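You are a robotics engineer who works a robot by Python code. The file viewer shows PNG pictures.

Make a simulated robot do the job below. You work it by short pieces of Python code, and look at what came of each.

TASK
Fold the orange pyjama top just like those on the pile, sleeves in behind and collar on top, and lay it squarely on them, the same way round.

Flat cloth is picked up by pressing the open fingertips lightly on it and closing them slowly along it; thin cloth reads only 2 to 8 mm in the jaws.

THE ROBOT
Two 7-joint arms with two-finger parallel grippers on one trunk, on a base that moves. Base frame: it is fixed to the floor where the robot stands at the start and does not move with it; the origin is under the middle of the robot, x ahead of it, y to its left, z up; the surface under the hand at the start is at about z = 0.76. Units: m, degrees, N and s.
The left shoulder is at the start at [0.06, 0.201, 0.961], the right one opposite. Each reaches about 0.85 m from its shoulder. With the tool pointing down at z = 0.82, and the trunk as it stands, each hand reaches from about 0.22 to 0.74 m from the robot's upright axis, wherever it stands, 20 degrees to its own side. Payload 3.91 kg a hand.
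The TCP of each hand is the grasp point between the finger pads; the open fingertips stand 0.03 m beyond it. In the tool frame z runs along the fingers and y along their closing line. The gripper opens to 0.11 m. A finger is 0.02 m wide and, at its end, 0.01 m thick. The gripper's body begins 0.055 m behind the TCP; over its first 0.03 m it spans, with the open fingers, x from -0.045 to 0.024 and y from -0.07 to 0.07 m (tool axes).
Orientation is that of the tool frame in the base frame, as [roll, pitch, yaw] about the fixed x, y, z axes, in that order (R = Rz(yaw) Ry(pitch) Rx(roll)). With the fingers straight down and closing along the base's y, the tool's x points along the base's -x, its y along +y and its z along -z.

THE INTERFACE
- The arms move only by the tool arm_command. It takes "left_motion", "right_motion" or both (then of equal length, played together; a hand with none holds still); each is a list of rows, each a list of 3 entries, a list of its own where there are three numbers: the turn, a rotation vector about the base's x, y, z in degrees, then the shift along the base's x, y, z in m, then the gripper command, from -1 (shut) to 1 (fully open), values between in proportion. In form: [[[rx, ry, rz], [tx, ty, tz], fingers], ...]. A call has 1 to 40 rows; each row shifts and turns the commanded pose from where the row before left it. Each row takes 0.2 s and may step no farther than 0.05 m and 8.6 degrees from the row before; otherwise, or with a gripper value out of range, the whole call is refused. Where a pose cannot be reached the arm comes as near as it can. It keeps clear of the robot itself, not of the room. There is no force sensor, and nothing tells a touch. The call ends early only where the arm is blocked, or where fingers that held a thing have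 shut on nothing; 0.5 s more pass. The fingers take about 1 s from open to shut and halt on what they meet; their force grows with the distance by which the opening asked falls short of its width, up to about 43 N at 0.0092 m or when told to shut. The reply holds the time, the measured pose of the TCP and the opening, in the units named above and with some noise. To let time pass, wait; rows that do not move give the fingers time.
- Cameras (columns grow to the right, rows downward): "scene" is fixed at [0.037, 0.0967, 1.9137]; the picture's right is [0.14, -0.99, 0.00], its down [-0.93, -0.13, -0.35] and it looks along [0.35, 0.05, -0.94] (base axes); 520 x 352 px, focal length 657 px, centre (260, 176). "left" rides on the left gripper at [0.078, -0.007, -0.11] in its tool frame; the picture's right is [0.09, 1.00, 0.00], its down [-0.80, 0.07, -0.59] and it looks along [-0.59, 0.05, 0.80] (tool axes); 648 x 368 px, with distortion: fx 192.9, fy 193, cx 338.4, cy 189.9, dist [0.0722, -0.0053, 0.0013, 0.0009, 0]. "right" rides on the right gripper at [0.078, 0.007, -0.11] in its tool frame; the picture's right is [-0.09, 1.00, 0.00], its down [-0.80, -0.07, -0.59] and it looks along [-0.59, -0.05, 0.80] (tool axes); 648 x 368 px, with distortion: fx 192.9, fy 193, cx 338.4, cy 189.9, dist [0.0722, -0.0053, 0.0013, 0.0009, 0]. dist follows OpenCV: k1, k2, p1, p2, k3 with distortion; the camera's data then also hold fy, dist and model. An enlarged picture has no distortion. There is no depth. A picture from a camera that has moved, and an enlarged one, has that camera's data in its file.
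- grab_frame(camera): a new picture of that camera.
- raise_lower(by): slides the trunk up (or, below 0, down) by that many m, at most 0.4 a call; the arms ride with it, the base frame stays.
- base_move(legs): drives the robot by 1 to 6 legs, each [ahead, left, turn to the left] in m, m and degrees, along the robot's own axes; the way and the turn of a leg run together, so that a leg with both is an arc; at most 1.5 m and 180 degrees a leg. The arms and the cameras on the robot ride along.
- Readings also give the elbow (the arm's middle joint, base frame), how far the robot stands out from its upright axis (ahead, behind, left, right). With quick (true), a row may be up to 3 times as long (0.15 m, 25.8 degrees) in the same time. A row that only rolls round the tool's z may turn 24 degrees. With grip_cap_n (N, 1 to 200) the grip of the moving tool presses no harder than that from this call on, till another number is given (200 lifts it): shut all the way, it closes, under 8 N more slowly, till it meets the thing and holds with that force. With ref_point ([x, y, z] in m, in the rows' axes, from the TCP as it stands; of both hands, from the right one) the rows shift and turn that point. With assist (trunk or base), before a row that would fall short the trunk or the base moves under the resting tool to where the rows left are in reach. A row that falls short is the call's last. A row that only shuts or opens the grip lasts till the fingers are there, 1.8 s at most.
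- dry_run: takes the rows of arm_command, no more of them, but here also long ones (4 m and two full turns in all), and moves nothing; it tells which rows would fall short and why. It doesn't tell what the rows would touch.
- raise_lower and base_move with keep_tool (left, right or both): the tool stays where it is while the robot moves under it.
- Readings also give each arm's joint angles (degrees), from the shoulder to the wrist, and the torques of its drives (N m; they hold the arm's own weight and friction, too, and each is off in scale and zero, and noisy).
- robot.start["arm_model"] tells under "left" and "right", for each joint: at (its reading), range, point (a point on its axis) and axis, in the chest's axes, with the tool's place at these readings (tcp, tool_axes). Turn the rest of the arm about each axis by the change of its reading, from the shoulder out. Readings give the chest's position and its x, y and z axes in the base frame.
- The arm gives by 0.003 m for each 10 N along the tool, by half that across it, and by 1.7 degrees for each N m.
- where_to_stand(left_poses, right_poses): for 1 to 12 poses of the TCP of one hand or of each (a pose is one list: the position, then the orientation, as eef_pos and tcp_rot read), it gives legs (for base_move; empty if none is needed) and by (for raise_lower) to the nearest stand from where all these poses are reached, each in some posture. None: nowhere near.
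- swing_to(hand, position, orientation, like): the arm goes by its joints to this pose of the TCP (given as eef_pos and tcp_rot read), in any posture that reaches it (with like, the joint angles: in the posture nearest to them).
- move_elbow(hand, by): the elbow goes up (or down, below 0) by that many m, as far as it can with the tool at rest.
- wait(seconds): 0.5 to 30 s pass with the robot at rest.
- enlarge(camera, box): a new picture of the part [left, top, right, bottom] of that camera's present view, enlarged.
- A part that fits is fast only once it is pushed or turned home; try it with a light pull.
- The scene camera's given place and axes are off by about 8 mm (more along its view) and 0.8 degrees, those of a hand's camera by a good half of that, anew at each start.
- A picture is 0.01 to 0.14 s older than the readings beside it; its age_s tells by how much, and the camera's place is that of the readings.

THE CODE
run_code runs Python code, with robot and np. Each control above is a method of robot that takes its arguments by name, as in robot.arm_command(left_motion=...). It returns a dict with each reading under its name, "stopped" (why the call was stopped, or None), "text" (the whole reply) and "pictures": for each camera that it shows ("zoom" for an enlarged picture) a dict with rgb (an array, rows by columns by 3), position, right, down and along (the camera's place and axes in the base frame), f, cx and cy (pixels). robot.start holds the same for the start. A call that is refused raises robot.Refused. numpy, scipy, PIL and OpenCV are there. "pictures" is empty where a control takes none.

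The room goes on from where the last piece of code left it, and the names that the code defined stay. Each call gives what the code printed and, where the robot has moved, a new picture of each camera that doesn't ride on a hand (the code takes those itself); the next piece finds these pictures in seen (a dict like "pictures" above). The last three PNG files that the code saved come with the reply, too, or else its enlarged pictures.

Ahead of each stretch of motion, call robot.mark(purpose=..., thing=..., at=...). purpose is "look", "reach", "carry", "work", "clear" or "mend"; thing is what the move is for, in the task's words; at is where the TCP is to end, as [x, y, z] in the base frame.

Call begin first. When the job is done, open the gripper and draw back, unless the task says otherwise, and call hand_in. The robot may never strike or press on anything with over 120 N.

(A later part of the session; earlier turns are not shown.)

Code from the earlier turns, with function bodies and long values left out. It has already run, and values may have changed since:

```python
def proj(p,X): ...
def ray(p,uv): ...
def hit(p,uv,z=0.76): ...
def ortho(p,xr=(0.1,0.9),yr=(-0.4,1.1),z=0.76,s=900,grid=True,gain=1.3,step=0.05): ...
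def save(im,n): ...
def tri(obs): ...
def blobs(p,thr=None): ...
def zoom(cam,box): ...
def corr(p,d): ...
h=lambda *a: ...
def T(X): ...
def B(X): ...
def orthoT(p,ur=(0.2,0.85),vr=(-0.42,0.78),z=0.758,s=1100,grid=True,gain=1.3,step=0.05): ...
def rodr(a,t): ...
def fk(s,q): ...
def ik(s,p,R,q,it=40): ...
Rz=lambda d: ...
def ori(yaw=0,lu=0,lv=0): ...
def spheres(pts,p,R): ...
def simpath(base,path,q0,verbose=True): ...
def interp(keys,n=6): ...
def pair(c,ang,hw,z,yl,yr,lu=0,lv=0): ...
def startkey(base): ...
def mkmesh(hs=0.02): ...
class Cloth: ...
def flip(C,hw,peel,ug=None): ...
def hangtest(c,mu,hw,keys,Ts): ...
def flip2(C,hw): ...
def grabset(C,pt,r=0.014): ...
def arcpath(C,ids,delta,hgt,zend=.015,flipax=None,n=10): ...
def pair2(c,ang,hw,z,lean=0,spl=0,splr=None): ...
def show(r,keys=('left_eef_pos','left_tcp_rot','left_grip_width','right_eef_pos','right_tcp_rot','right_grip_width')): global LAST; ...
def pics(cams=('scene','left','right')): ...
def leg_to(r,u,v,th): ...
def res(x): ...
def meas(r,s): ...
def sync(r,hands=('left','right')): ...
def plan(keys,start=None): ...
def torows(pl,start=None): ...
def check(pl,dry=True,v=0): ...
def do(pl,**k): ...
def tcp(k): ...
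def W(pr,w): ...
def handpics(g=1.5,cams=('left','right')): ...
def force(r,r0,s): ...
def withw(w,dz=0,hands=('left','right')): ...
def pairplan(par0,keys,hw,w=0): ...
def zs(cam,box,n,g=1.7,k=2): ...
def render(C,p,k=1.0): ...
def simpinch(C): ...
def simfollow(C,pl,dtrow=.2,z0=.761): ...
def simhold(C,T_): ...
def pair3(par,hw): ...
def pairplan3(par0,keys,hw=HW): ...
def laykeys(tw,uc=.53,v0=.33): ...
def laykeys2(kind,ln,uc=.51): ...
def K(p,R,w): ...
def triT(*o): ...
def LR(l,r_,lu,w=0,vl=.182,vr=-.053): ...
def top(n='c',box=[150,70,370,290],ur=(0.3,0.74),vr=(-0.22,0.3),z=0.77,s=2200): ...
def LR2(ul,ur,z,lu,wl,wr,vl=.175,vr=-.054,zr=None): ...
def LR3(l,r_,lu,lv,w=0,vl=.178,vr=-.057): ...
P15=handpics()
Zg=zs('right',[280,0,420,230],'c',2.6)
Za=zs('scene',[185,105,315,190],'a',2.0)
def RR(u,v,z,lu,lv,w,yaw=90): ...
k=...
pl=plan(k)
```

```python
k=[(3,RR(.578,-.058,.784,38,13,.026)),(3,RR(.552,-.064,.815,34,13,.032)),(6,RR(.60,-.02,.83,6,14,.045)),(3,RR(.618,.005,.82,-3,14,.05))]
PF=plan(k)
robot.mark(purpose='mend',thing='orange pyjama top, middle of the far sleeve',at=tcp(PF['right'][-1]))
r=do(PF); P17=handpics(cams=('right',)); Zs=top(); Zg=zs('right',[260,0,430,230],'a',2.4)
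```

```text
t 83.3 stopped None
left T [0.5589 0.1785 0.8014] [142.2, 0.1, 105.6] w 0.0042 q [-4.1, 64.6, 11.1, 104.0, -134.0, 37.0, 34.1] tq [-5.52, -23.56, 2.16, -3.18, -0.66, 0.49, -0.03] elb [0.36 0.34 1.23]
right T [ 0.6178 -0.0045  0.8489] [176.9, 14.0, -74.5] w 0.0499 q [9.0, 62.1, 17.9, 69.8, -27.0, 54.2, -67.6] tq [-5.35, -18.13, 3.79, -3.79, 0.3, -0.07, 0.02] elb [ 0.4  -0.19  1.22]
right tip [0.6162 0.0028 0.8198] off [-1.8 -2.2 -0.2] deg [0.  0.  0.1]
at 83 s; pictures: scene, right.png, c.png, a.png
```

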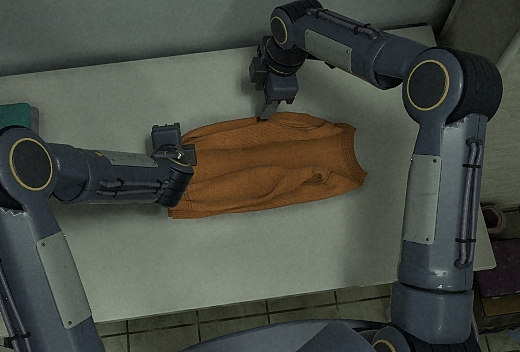

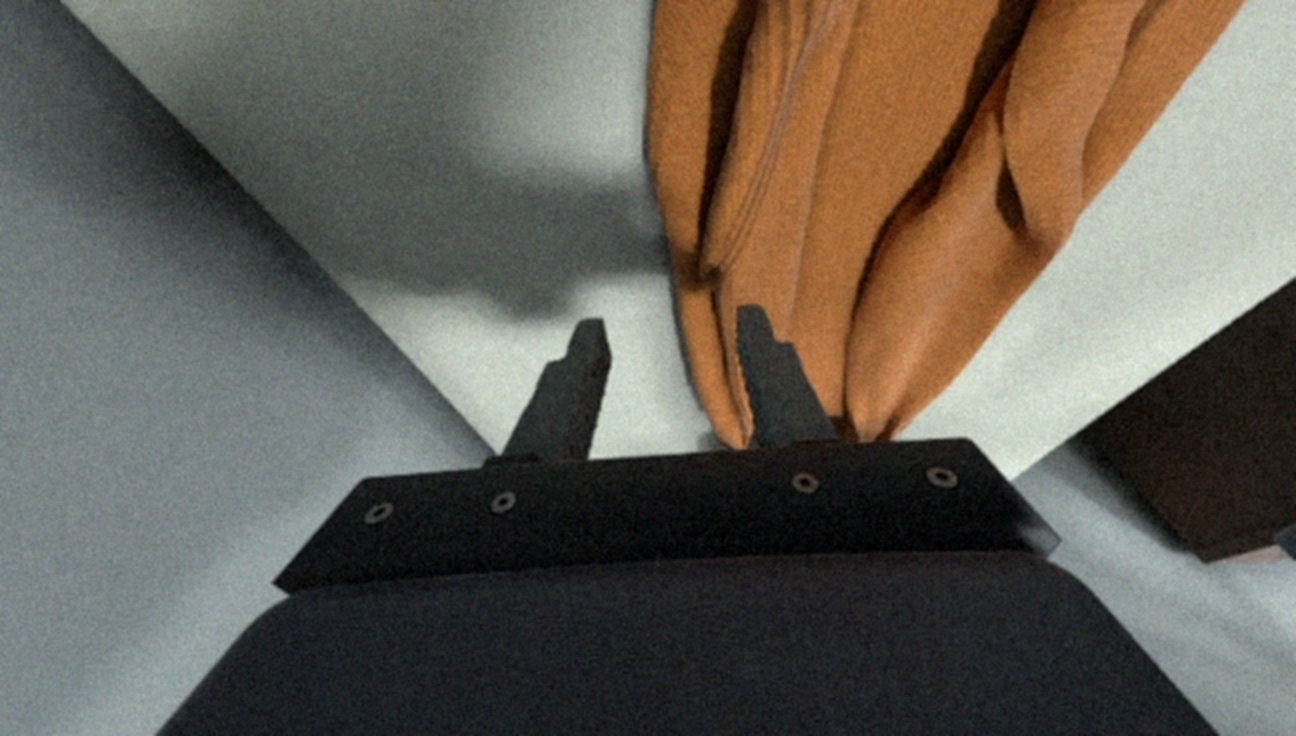

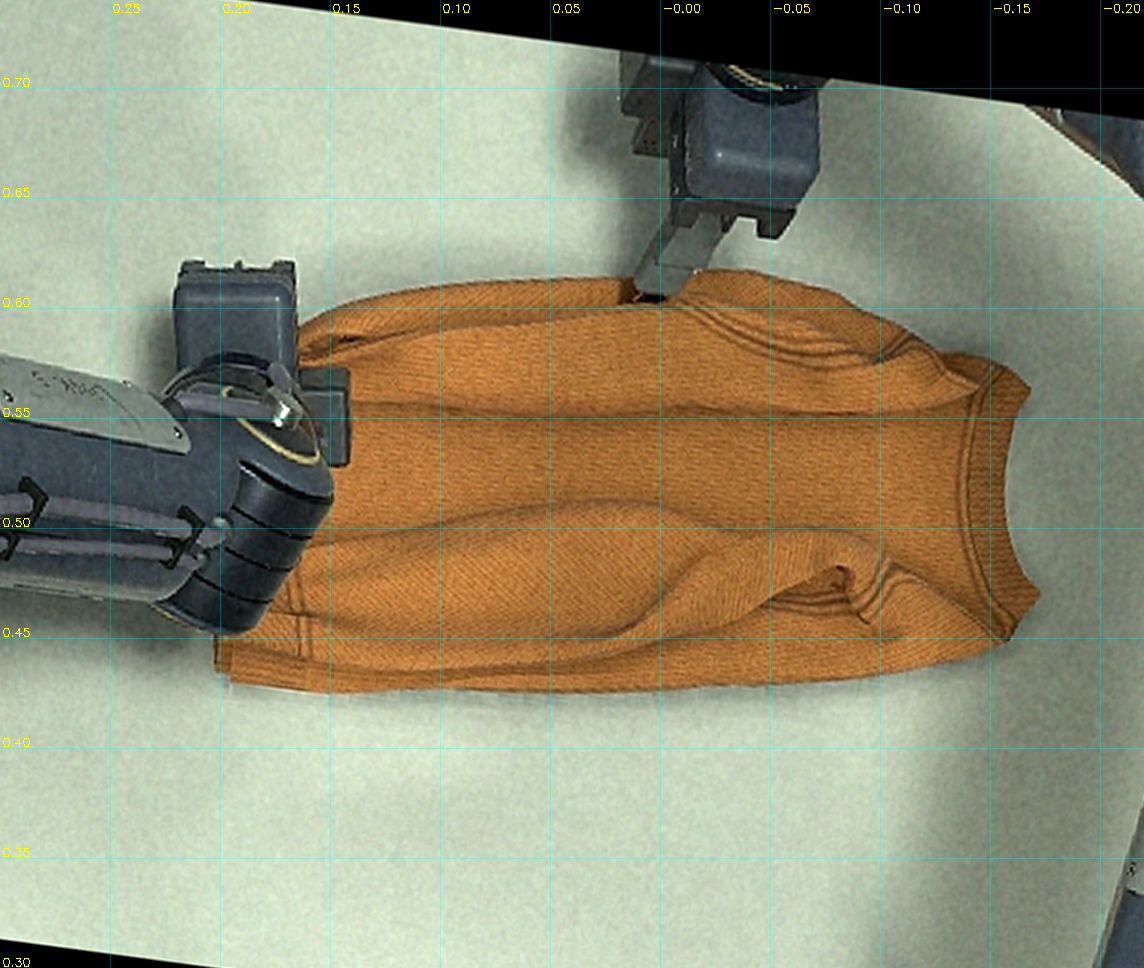

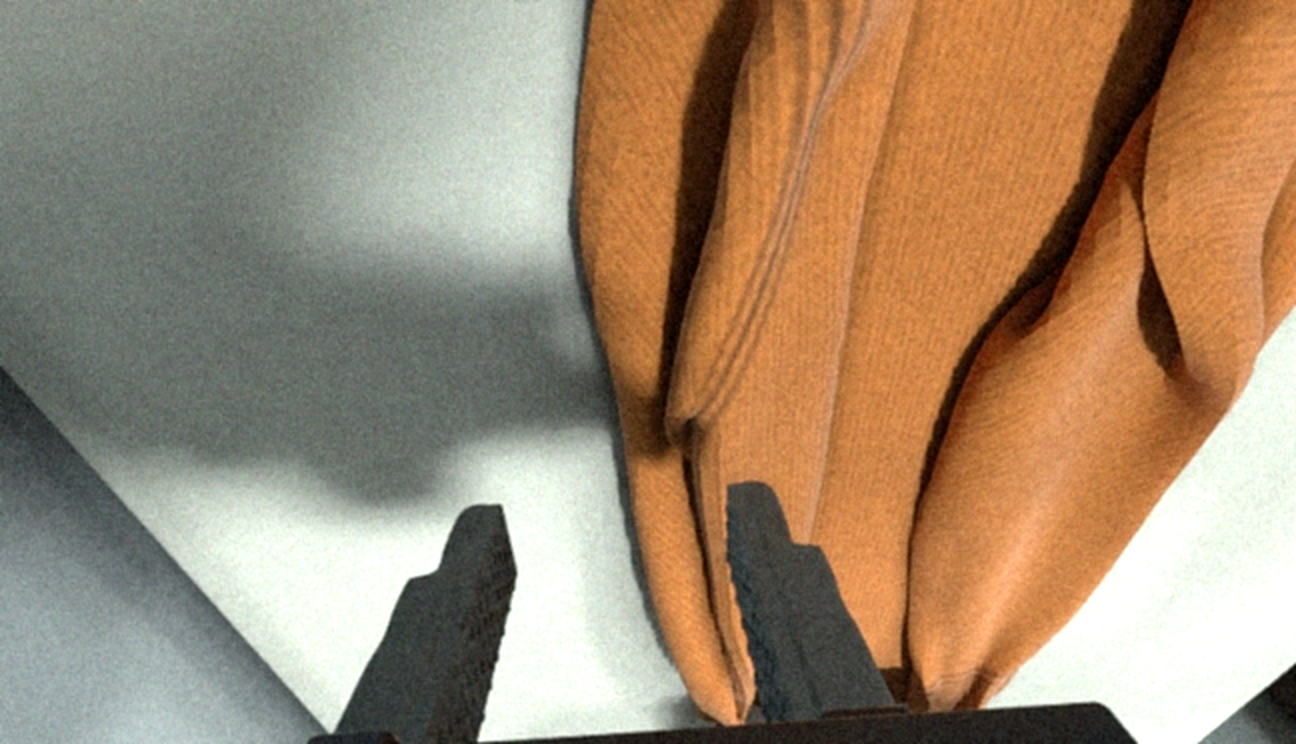

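```python
for z in (.77,.78,.79): print(z,'armpit',T(hit(Zg,[h(668,425),h(697,425)],z)).round(3).tolist(),'ridge',T(hit(Zg,[h(830,425)],z)).round(3).tolist())
print(T(hit(Zg,[h(575,200),h(615,425),h(650,600)],.766)).round(3).tolist())
save(orthoT(P17['right'],(0.5,0.66),(-0.14,0.16),z=0.778,s=4200,gain=2.4,step=0.01),'c.png')
Za=zs('scene',[250,100,365,175],'a',2.0)
```

```text
0.77 armpit [[0.598, 0.011, 0.77], [0.589, 0.012, 0.77]] ridge [[0.549, 0.018, 0.77]]
0.78 armpit [[0.599, 0.004, 0.78], [0.591, 0.005, 0.78]] ridge [[0.553, 0.011, 0.78]]
0.79 armpit [[0.6, -0.003, 0.79], [0.592, -0.002, 0.79]] ridge [[0.557, 0.003, 0.79]]
[[0.617, -0.049, 0.766], [0.613, 0.012, 0.766], [0.607, 0.095, 0.766]]
at 83 s; pictures: c.png, a.png
```

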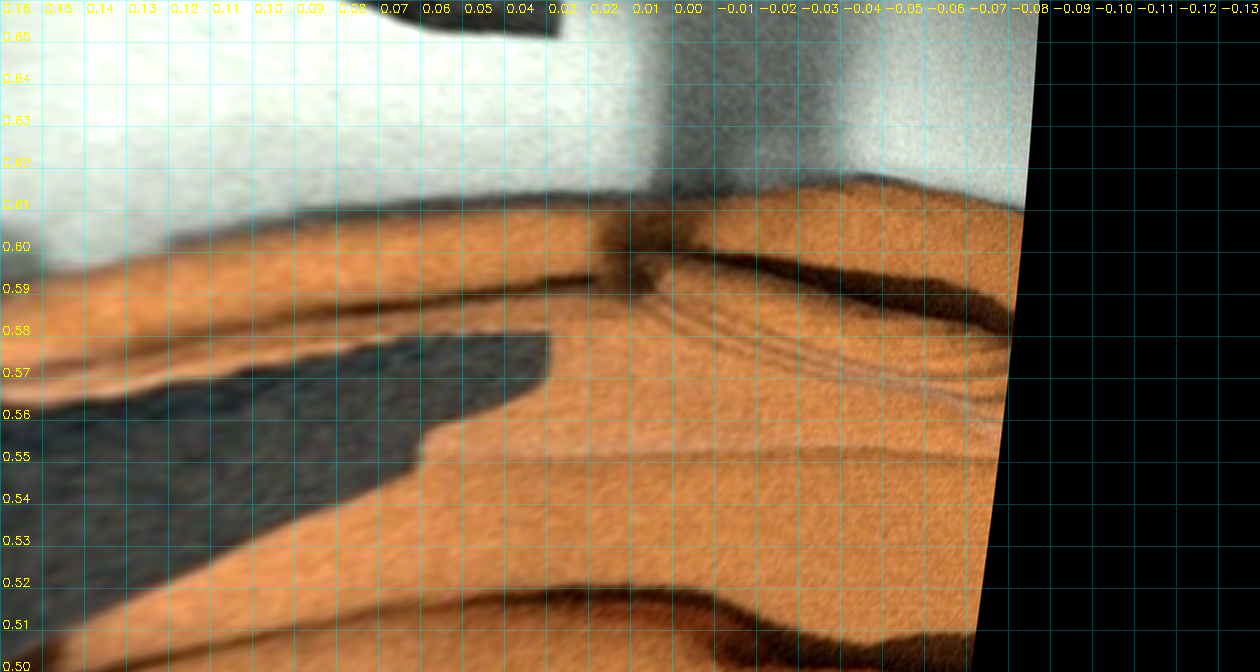

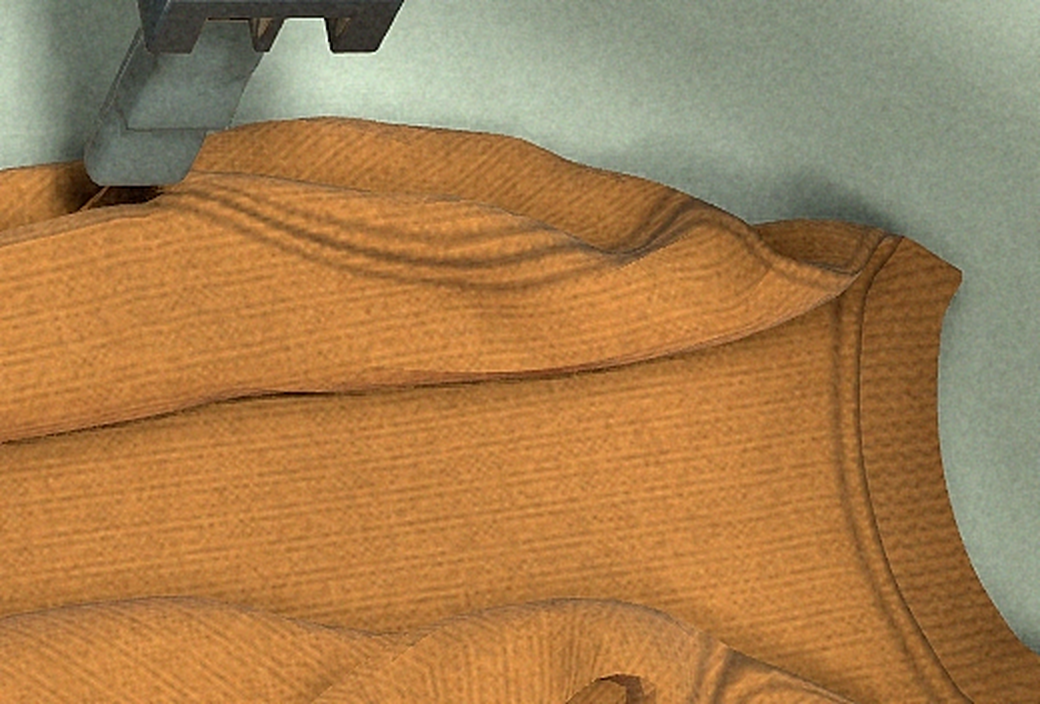

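```python
vv=-.018
k=[(3,RR(.607,vv,.785,-3,4,.038)),(3,RR(.6055,vv,.7622,-3,2,.038)),(1,RR(.6052,vv,.7616,-3,2,.038)),(4,RR(.594,vv,.7612,-3,2,.014)),(2,RR(.590,vv,.7612,-3,2,0)),(1,RR(.590,vv,.7612,-3,2,0))]
r=do(plan(k))
if r['right_grip_width']>0.0015:
    k=[(2,RR(.600,vv,.776,-3,3,0)),(4,RR(.630,vv-.002,.787,-3,5,0))]
    r=do(plan(k))
P18=handpics(cams=('right',)); Zs=top(); Zg=zs('right',[260,0,430,230],'a',2.4)
```

```text
t 86.2 stopped None
left T [0.5589 0.1787 0.8013] [142.2, 0.1, 105.6] w 0.0042 q [-4.1, 64.7, 11.1, 103.9, -133.9, 36.9, 34.1] tq [-5.6, -24.02, 2.04, -3.2, -0.58, 0.57, -0.04] elb [0.36 0.34 1.23]
right T [ 0.5934 -0.0204  0.7964] [176.9, 1.9, -74.2] w 0.0034 q [2.9, 65.2, 8.5, 74.0, -34.4, 49.8, -58.8] tq [-4.36, -12.08, 1.26, -0.21, 0.11, 0.31, 0.14] elb [ 0.41 -0.16  1.21]
right tip [ 0.5917 -0.0194  0.7665] off [ 1.7 -1.4  5.3] deg [-0.1  0.1  0.1]
t 88.0 stopped None
left T [0.5589 0.1785 0.8015] [142.2, 0.1, 105.6] w 0.0042 q [-4.1, 64.6, 11.1, 104.0, -134.0, 37.0, 34.1] tq [-5.38, -22.86, 1.9, -3.42, -0.51, 0.5, -0.07] elb [0.36 0.34 1.23]
right T [ 0.63   -0.0243  0.817 ] [177.1, 5.0, -74.2] w 0.0034 q [5.2, 66.6, 11.8, 64.7, -31.5, 55.9, -65.1] tq [-4.75, -18.54, 2.88, -4.59, 0.05, 0.13, 0.04] elb [ 0.41 -0.17  1.2 ]
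right tip [ 0.6285 -0.0216  0.7872] off [-1.5 -1.6  0.2] deg [ 0.  -0.1  0.1]
at 89 s; pictures: scene, right.png, c.png, a.png
```

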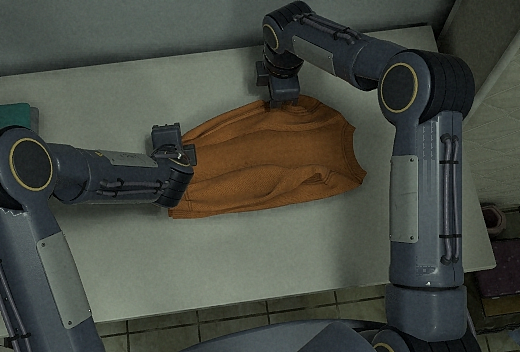

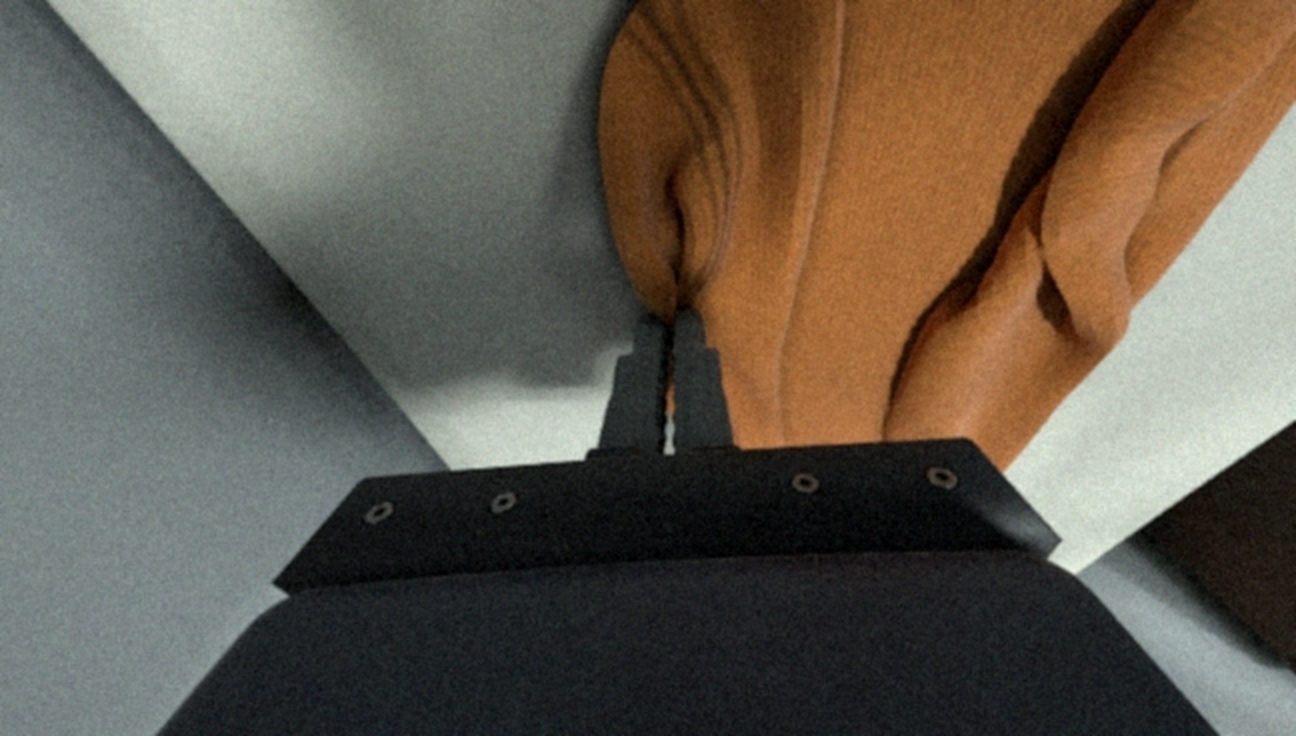

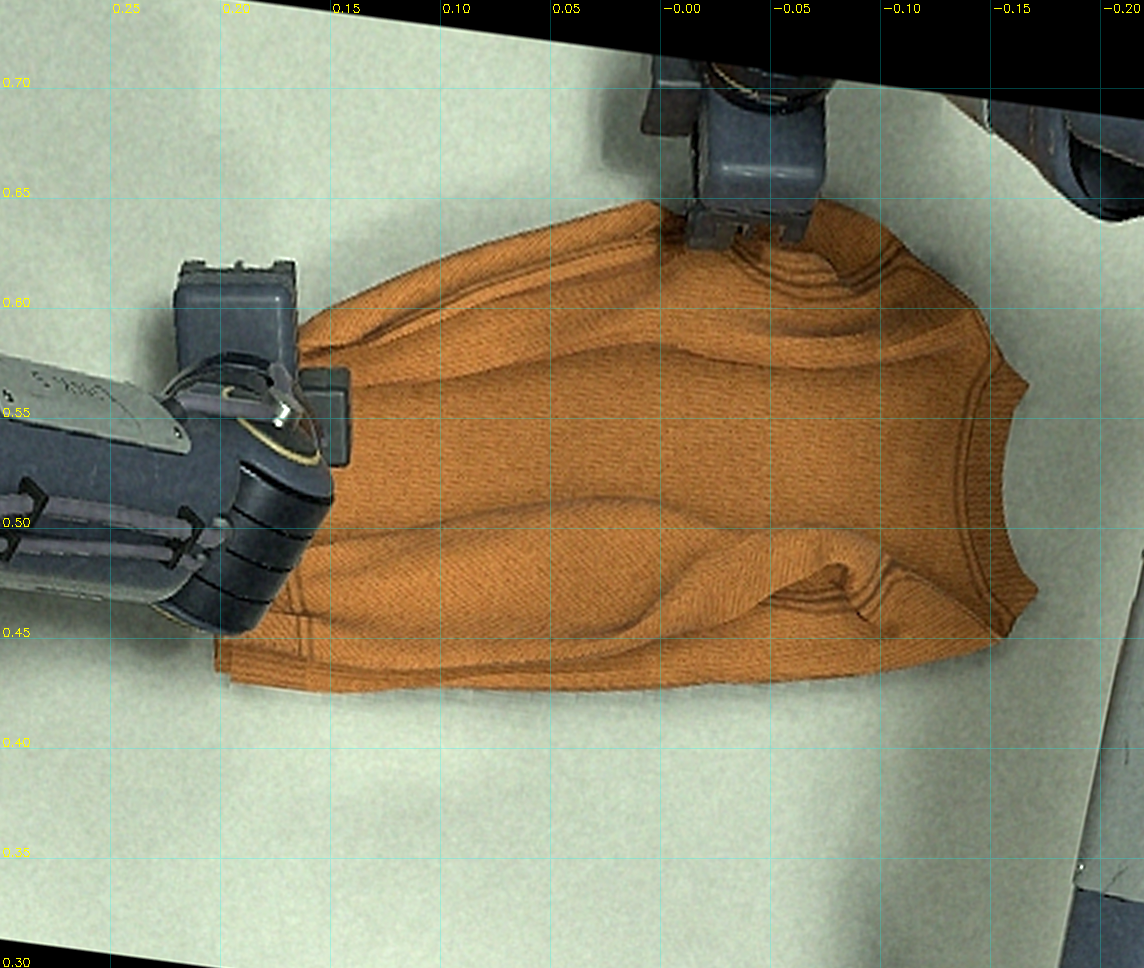

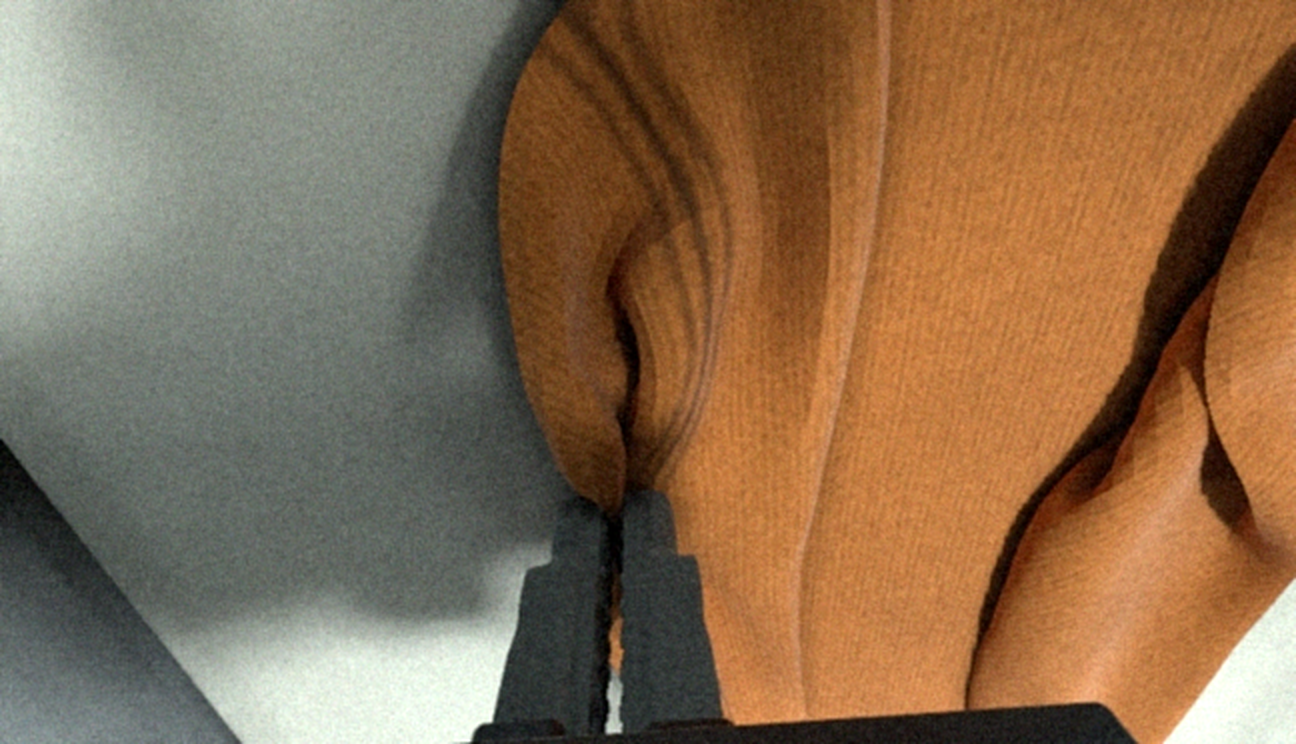

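```python
vv=-.022
k=[(2,RR(.638,vv,.785,-3,6,0)),(3,RR(.620,vv,.802,6,10,0)),(3,RR(.593,vv,.808,20,14,0)),(3,RR(.572,vv,.799,33,15,0)),(3,RR(.559,vv,.785,40,15,0))]
PF=plan(k); check(PF,True)
robot.mark(purpose='work',thing='orange pyjama top, fold the far sleeve in',at=tcp(PF['right'][-1]))
r=do(PF); P19=handpics(cams=('right',)); Zs=top(); Za=zs('scene',[185,100,315,190],'a',2.0)
```

```text
right_motion 14 max step 0.012 turn 4.8
model: err 0.0000 0.0002 gap 0.129 (row 0) walls 0.060 0.328
every row is in reach
t 93.3 stopped None
left T [0.5589 0.1788 0.8013] [142.2, 0.1, 105.6] w 0.0042 q [-4.1, 64.5, 11.1, 104.0, -133.8, 36.9, 34.0] tq [-5.54, -23.7, 2.12, -3.25, -0.7, 0.47, -0.02] elb [0.36 0.34 1.23]
right T [ 0.5387 -0.0314  0.8081] [-139.4, 13.9, -69.1] w 0.0031 q [-23.9, 63.2, -33.6, 118.2, -20.9, -39.8, -52.8] tq [-4.49, -13.73, -1.04, -1.53, 0.1, -0.58, 0.11] elb [ 0.37 -0.04  1.27]
right tip [ 0.5577 -0.0242  0.786 ] off [-1.3 -2.2  1. ] deg [0.1 0.3 0. ]
at 95 s; pictures: scene, right.png, c.png, a.png
```

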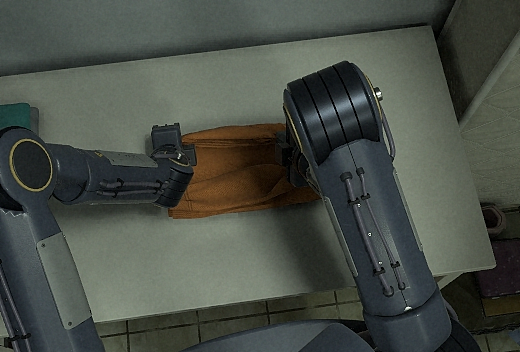

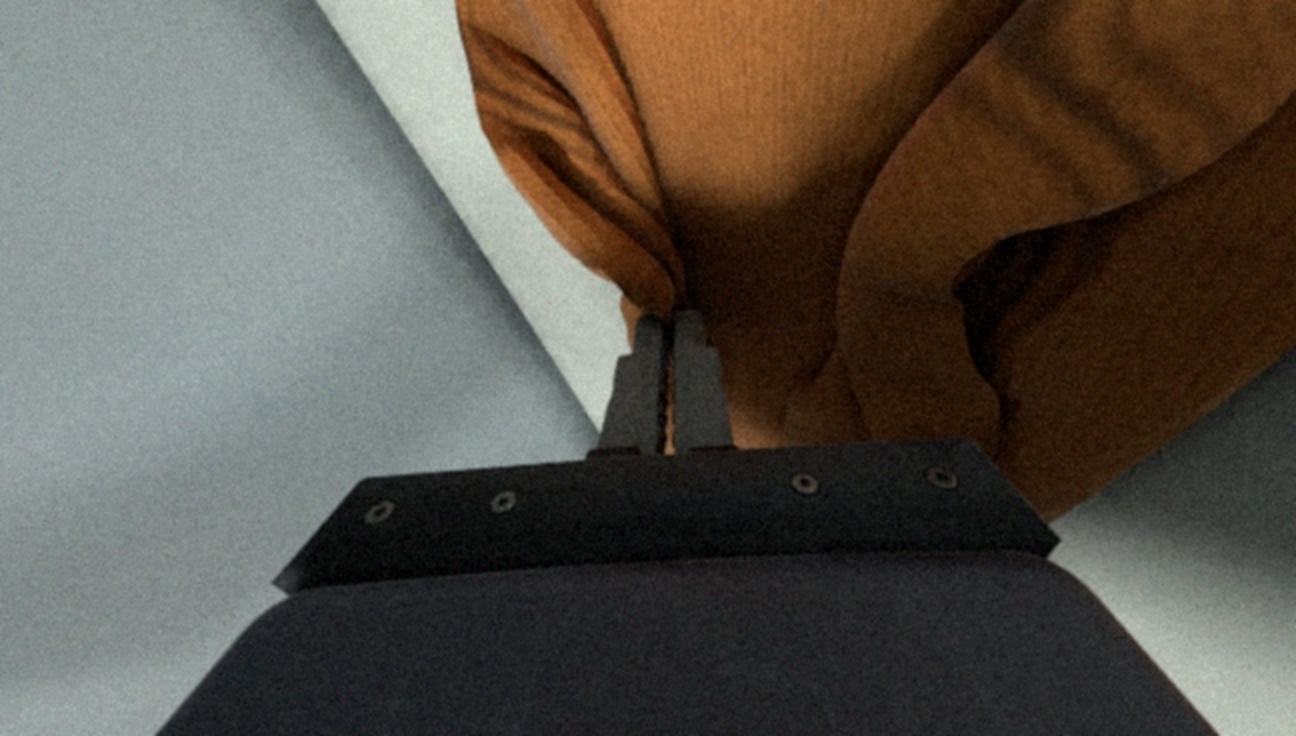

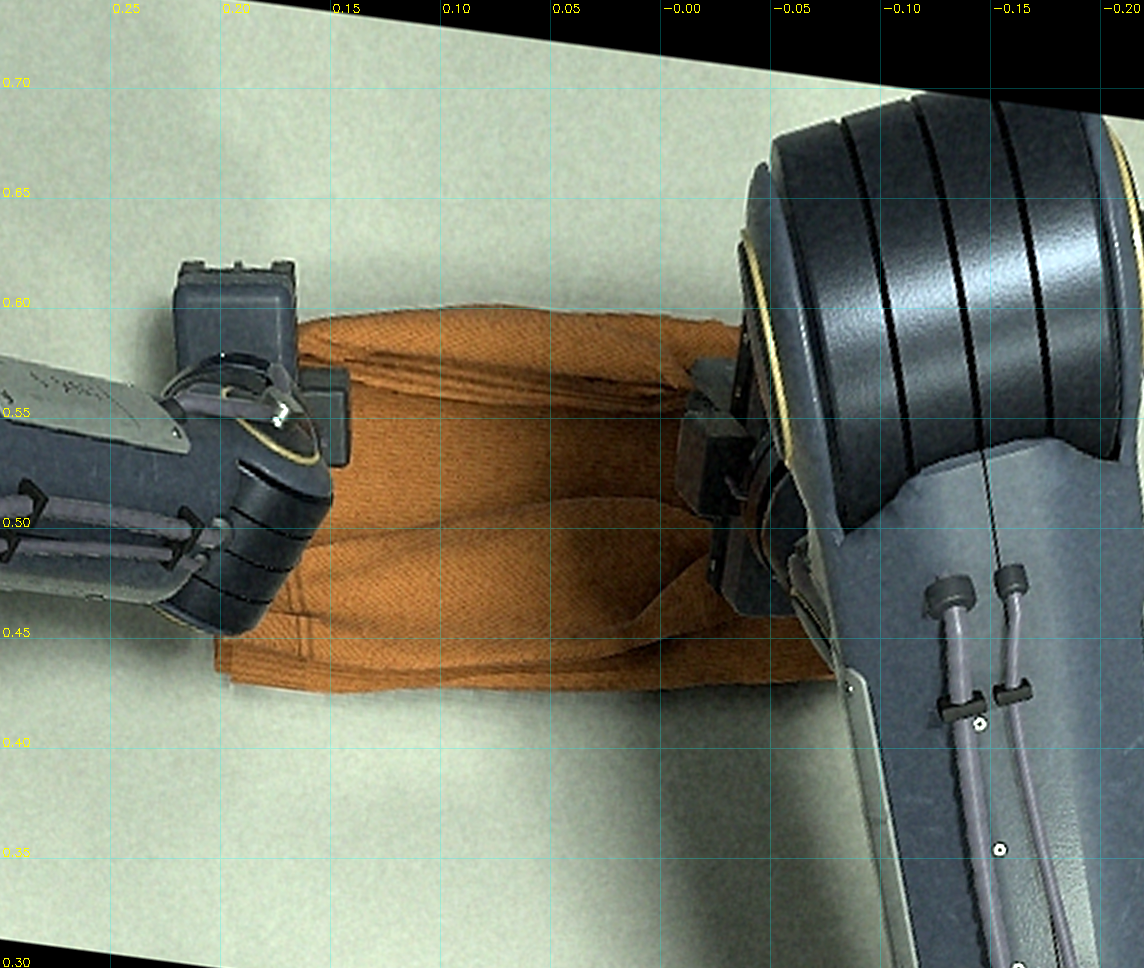

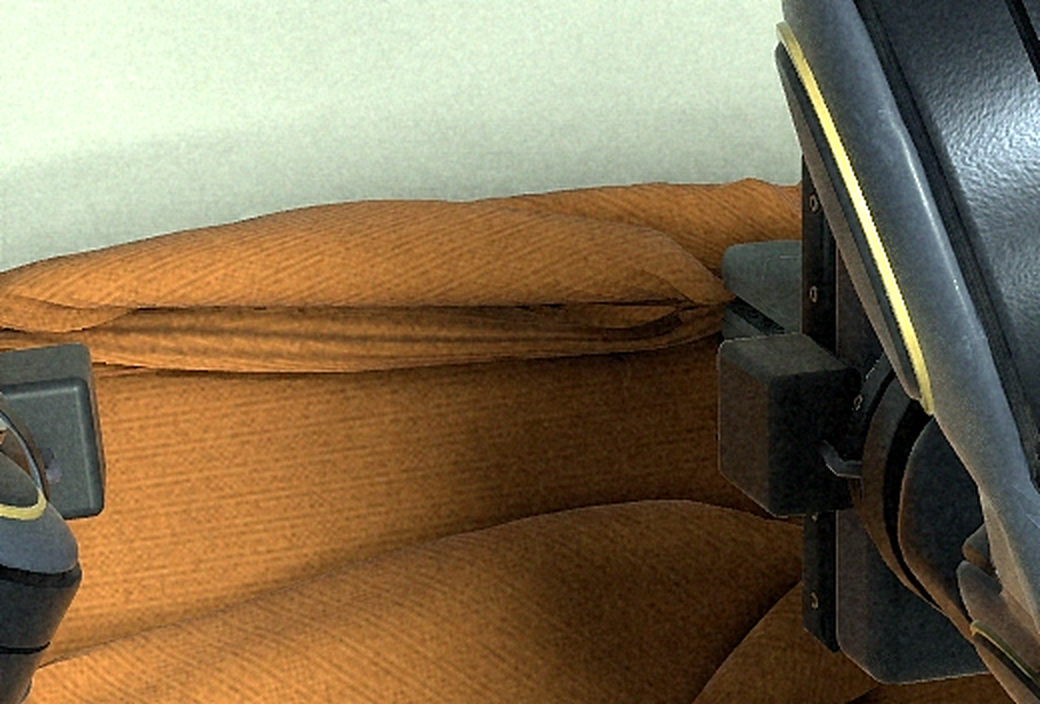

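```python
print(T(hit(P19['right'],[h(482,130),h(457,20),h(560,245),h(622,300)],.772)).round(3).tolist())
k=[(2,RR(.553,vv,.780,40,15,0)),(3,RR(.547,vv-.001,.784,40,15,.02)),(3,RR(.52,vv-.01,.815,36,15,.028)),(6,RR(.575,-.075,.83,8,10,.04)),(3,RR(.60,-.095,.815,-3,5,.045))]
PF=plan(k); check(PF,True)
robot.mark(purpose='reach',thing='orange pyjama top, far shoulder',at=tcp(PF['right'][-1]))
r=do(PF); P20=handpics(cams=('right',)); Zs=top(); Zg=zs('right',[250,20,440,230],'a',2.4)
```

```text
[[0.654, -0.082, 0.772], [0.635, -0.113, 0.772], [0.636, -0.035, 0.772], [0.602, -0.014, 0.772]]
right_motion 17 max step 0.018 turn 4.7
model: err 0.0000 0.0001 gap 0.134 (row 0) walls 0.098 0.328
every row is in reach
t 101.8 stopped None
left T [0.559  0.1783 0.8014] [142.2, 0.0, 105.6] w 0.0042 q [-4.1, 64.5, 11.1, 104.0, -133.8, 36.9, 34.1] tq [-5.62, -23.69, 2.12, -3.06, -0.67, 0.53, 0.0] elb [0.36 0.34 1.23]
right T [ 0.6004 -0.0998  0.845 ] [176.6, 5.3, -74.4] w 0.0433 q [16.1, 56.8, 17.9, 75.9, -36.5, 56.0, -67.2] tq [-5.53, -17.74, 3.34, -3.76, 0.08, 0.01, 0.14] elb [ 0.38 -0.23  1.23]
right tip [ 0.5986 -0.0971  0.8152] off [-1.4 -2.1  0.2] deg [ 0.3  0.4 -0. ]
at 102 s; pictures: scene, right.png, c.png, a.png
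```

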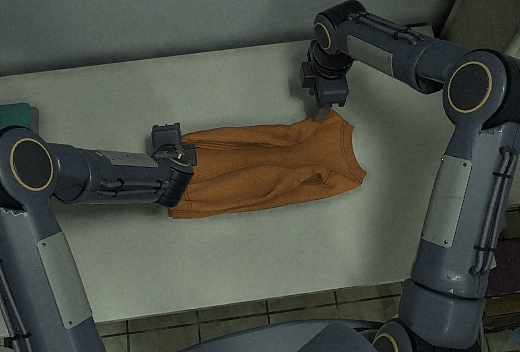

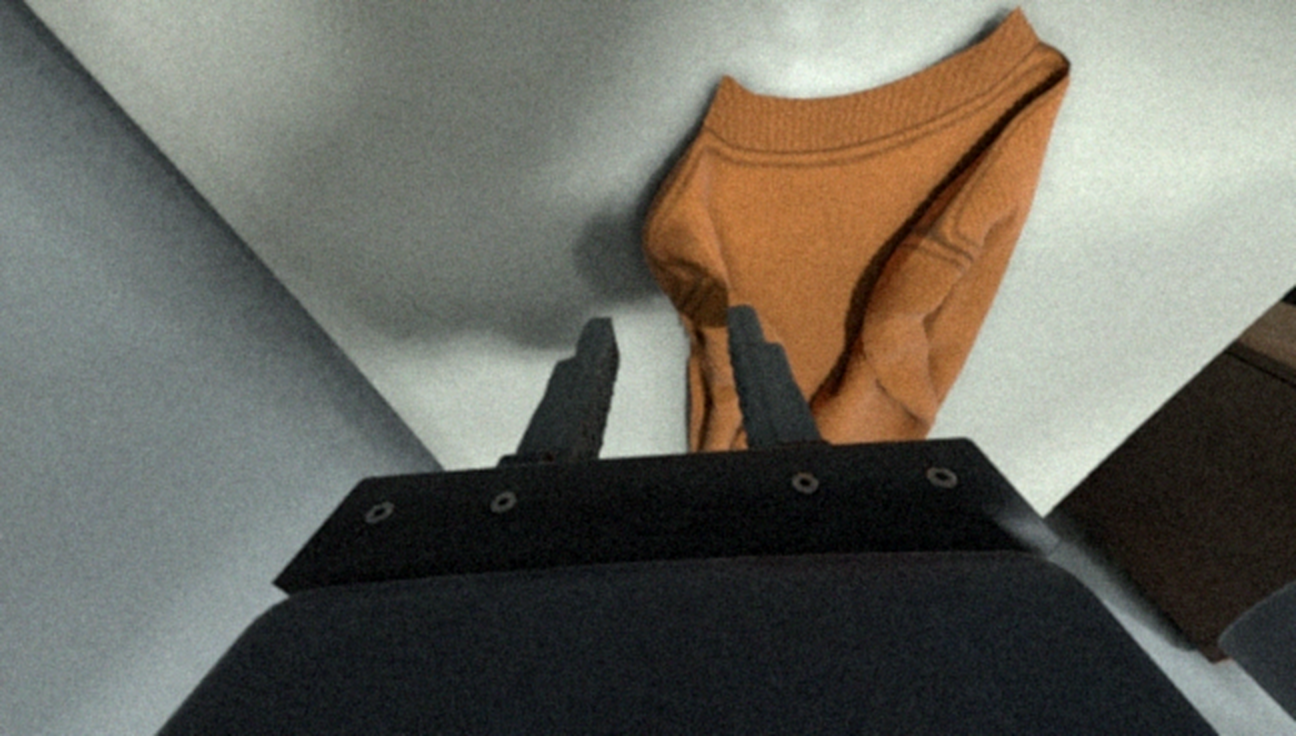

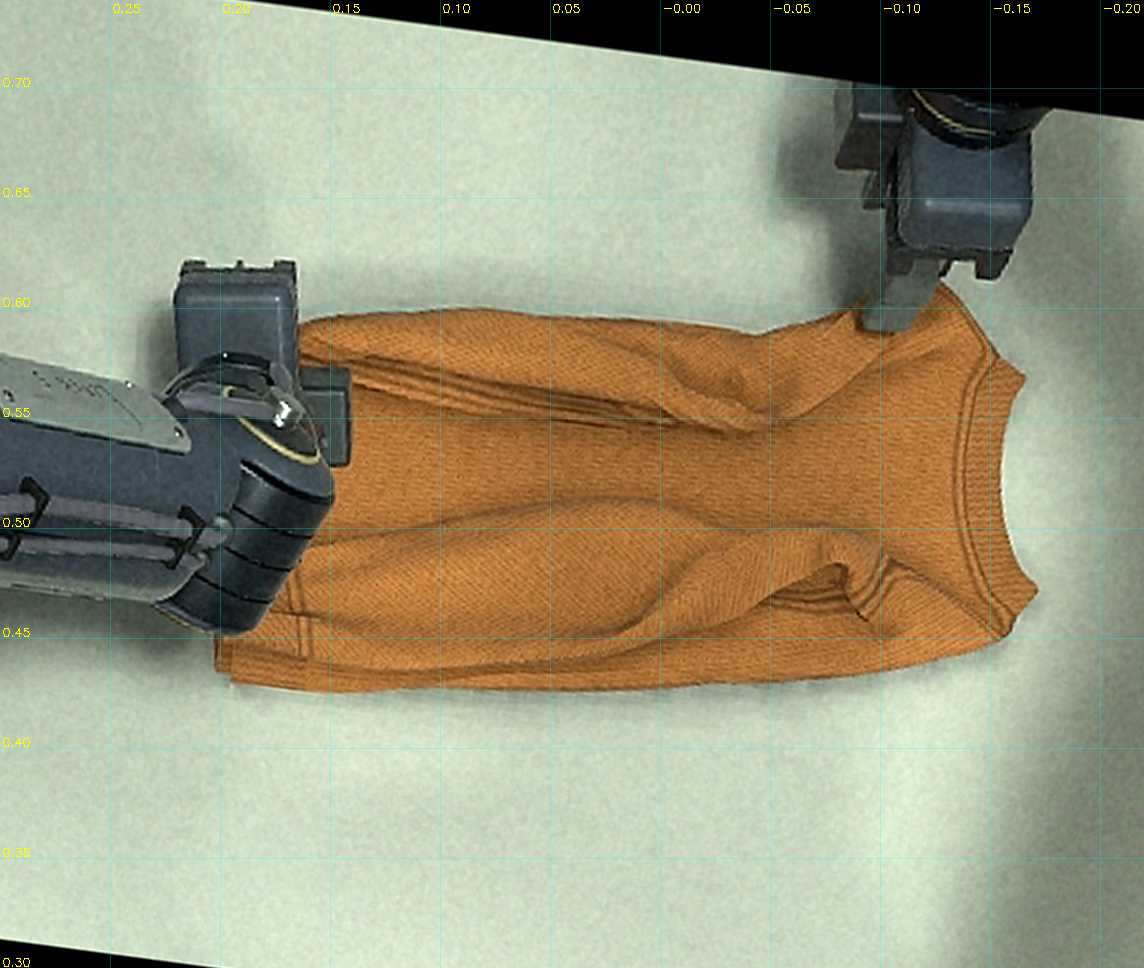

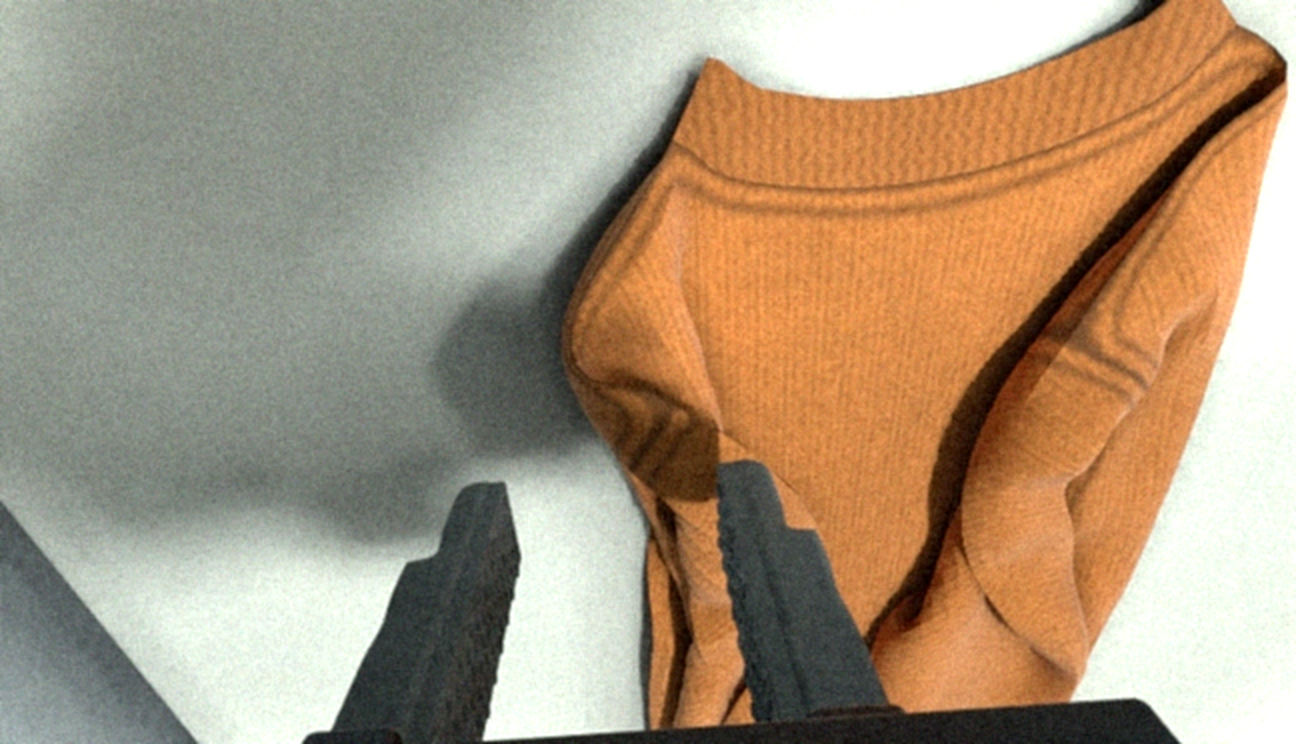

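```python
Zh=zs('right',[305,95,385,230],'a',2.6); Za=zs('scene',[260,95,360,165],'b',2.0)
save(orthoT(P20['right'],(0.52,0.64),(-0.18,0.0),z=0.775,s=6000,gain=2.4,step=0.01),'c.png')
```

```text
at 102 s; pictures: a.png, b.png, c.png
```

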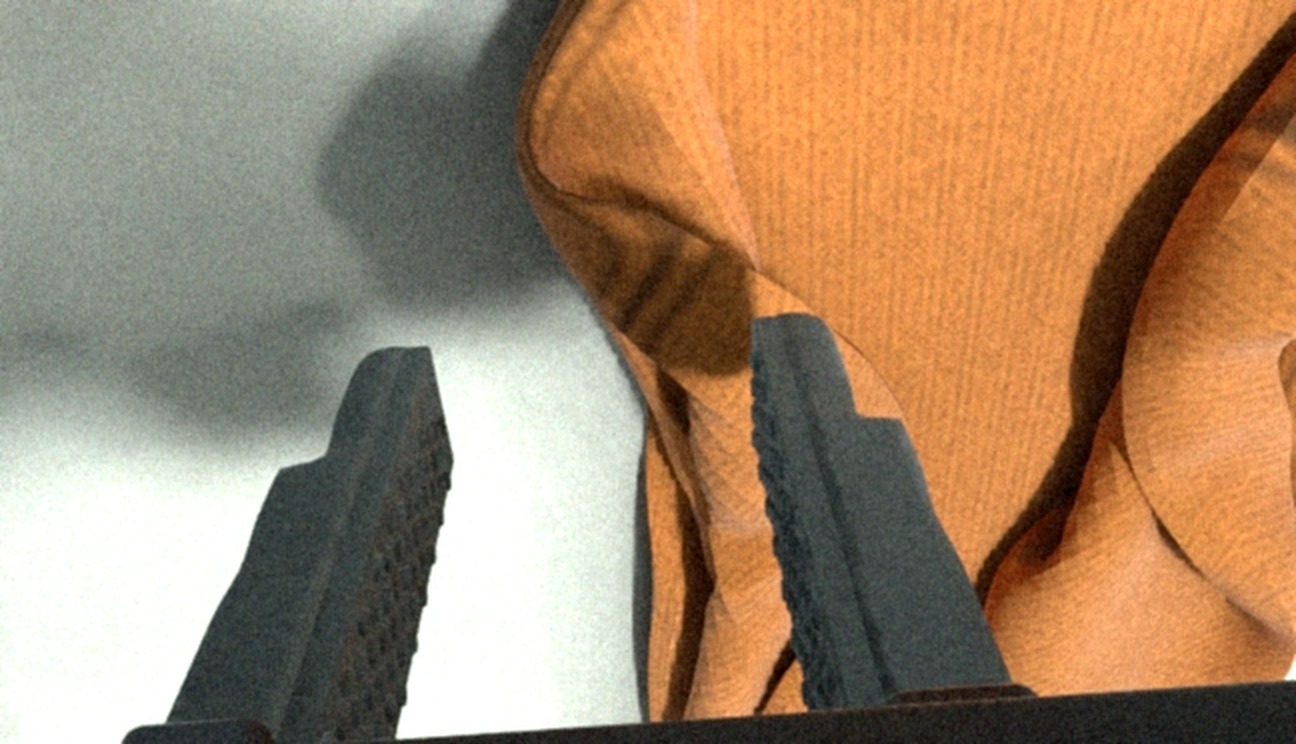

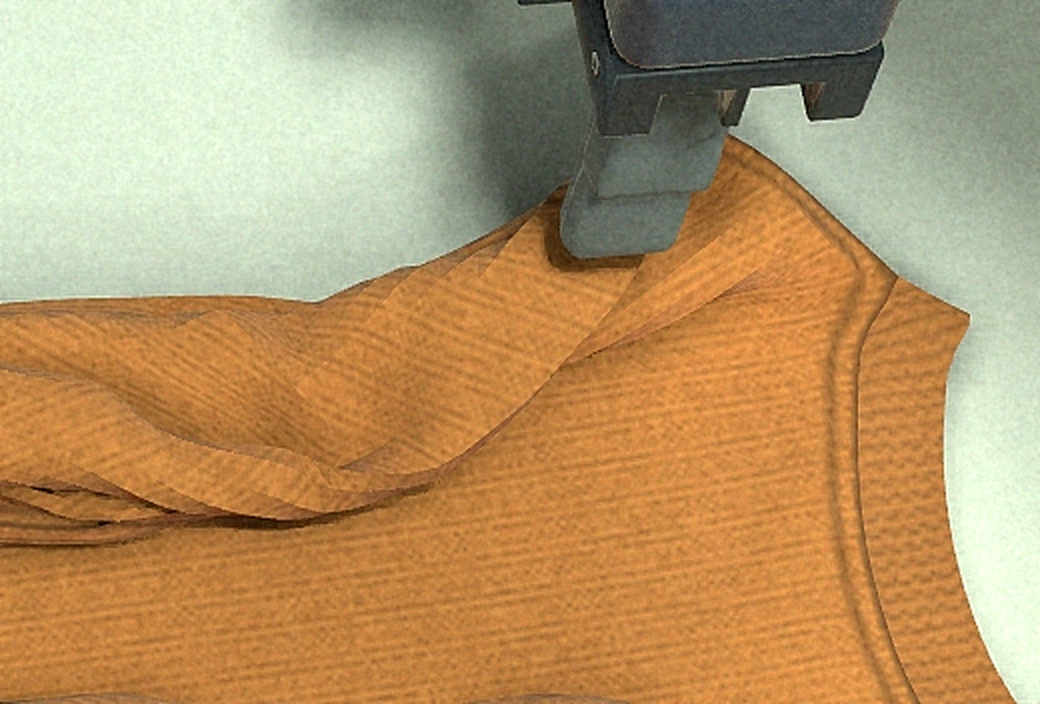

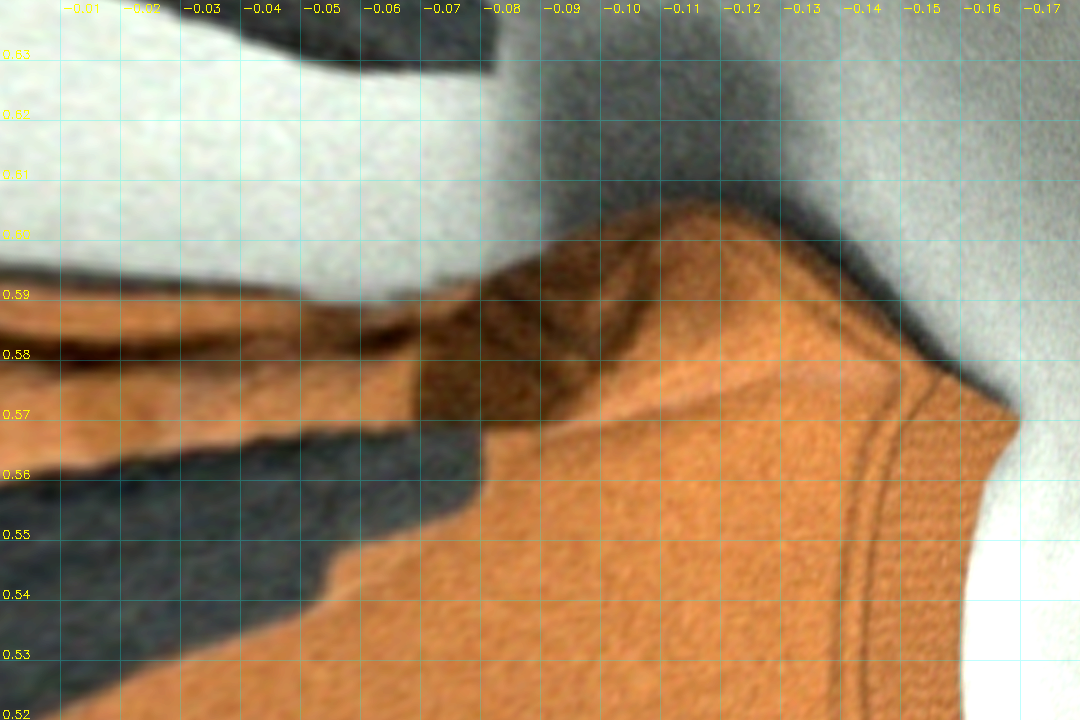

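```python
vv=-.112
k=[(4,RR(.626,vv,.797,8,5,.008)),(2,RR(.625,vv,.779,12,5,0)),(6,RR(.578,vv+.002,.776,22,7,0)),(2,RR(.566,vv+.002,.783,23,7,0)),(4,RR(.56,vv+.01,.84,15,7,.02))]
PF=plan(k); check(PF,False)
robot.mark(purpose='work',thing='orange pyjama top, tuck the far shoulder in',at=tcp(PF['right'][11]))
r=do(PF); P21=handpics(cams=('right',)); Zs=top(); Zg=zs('right',[250,0,500,230],'a',2.4)
```

```text
right_motion 18 max step 0.020 turn 2.7
model: err 0.0000 0.0002 gap 0.201 (row 0) walls 0.090 0.328
t 105.9 stopped None
left T [0.5591 0.1784 0.8013] [142.2, 0.0, 105.6] w 0.0042 q [-4.1, 64.7, 11.1, 103.9, -133.9, 36.9, 34.1] tq [-5.83, -23.35, 2.09, -3.3, -0.57, 0.43, -0.05] elb [0.36 0.34 1.23]
right T [ 0.5513 -0.1079  0.8697] [-165.0, 7.1, -73.2] w 0.0198 q [16.6, 41.2, 12.7, 104.5, -50.8, 25.6, -51.0] tq [-4.26, -13.63, 2.72, -3.02, 0.03, -0.33, 0.13] elb [ 0.32 -0.25  1.3 ]
right tip [ 0.559  -0.1042  0.8409] off [-1.  -2.2  0.9] deg [0.2 0.1 0.1]
at 106 s; pictures: scene, right.png, c.png, a.png
```

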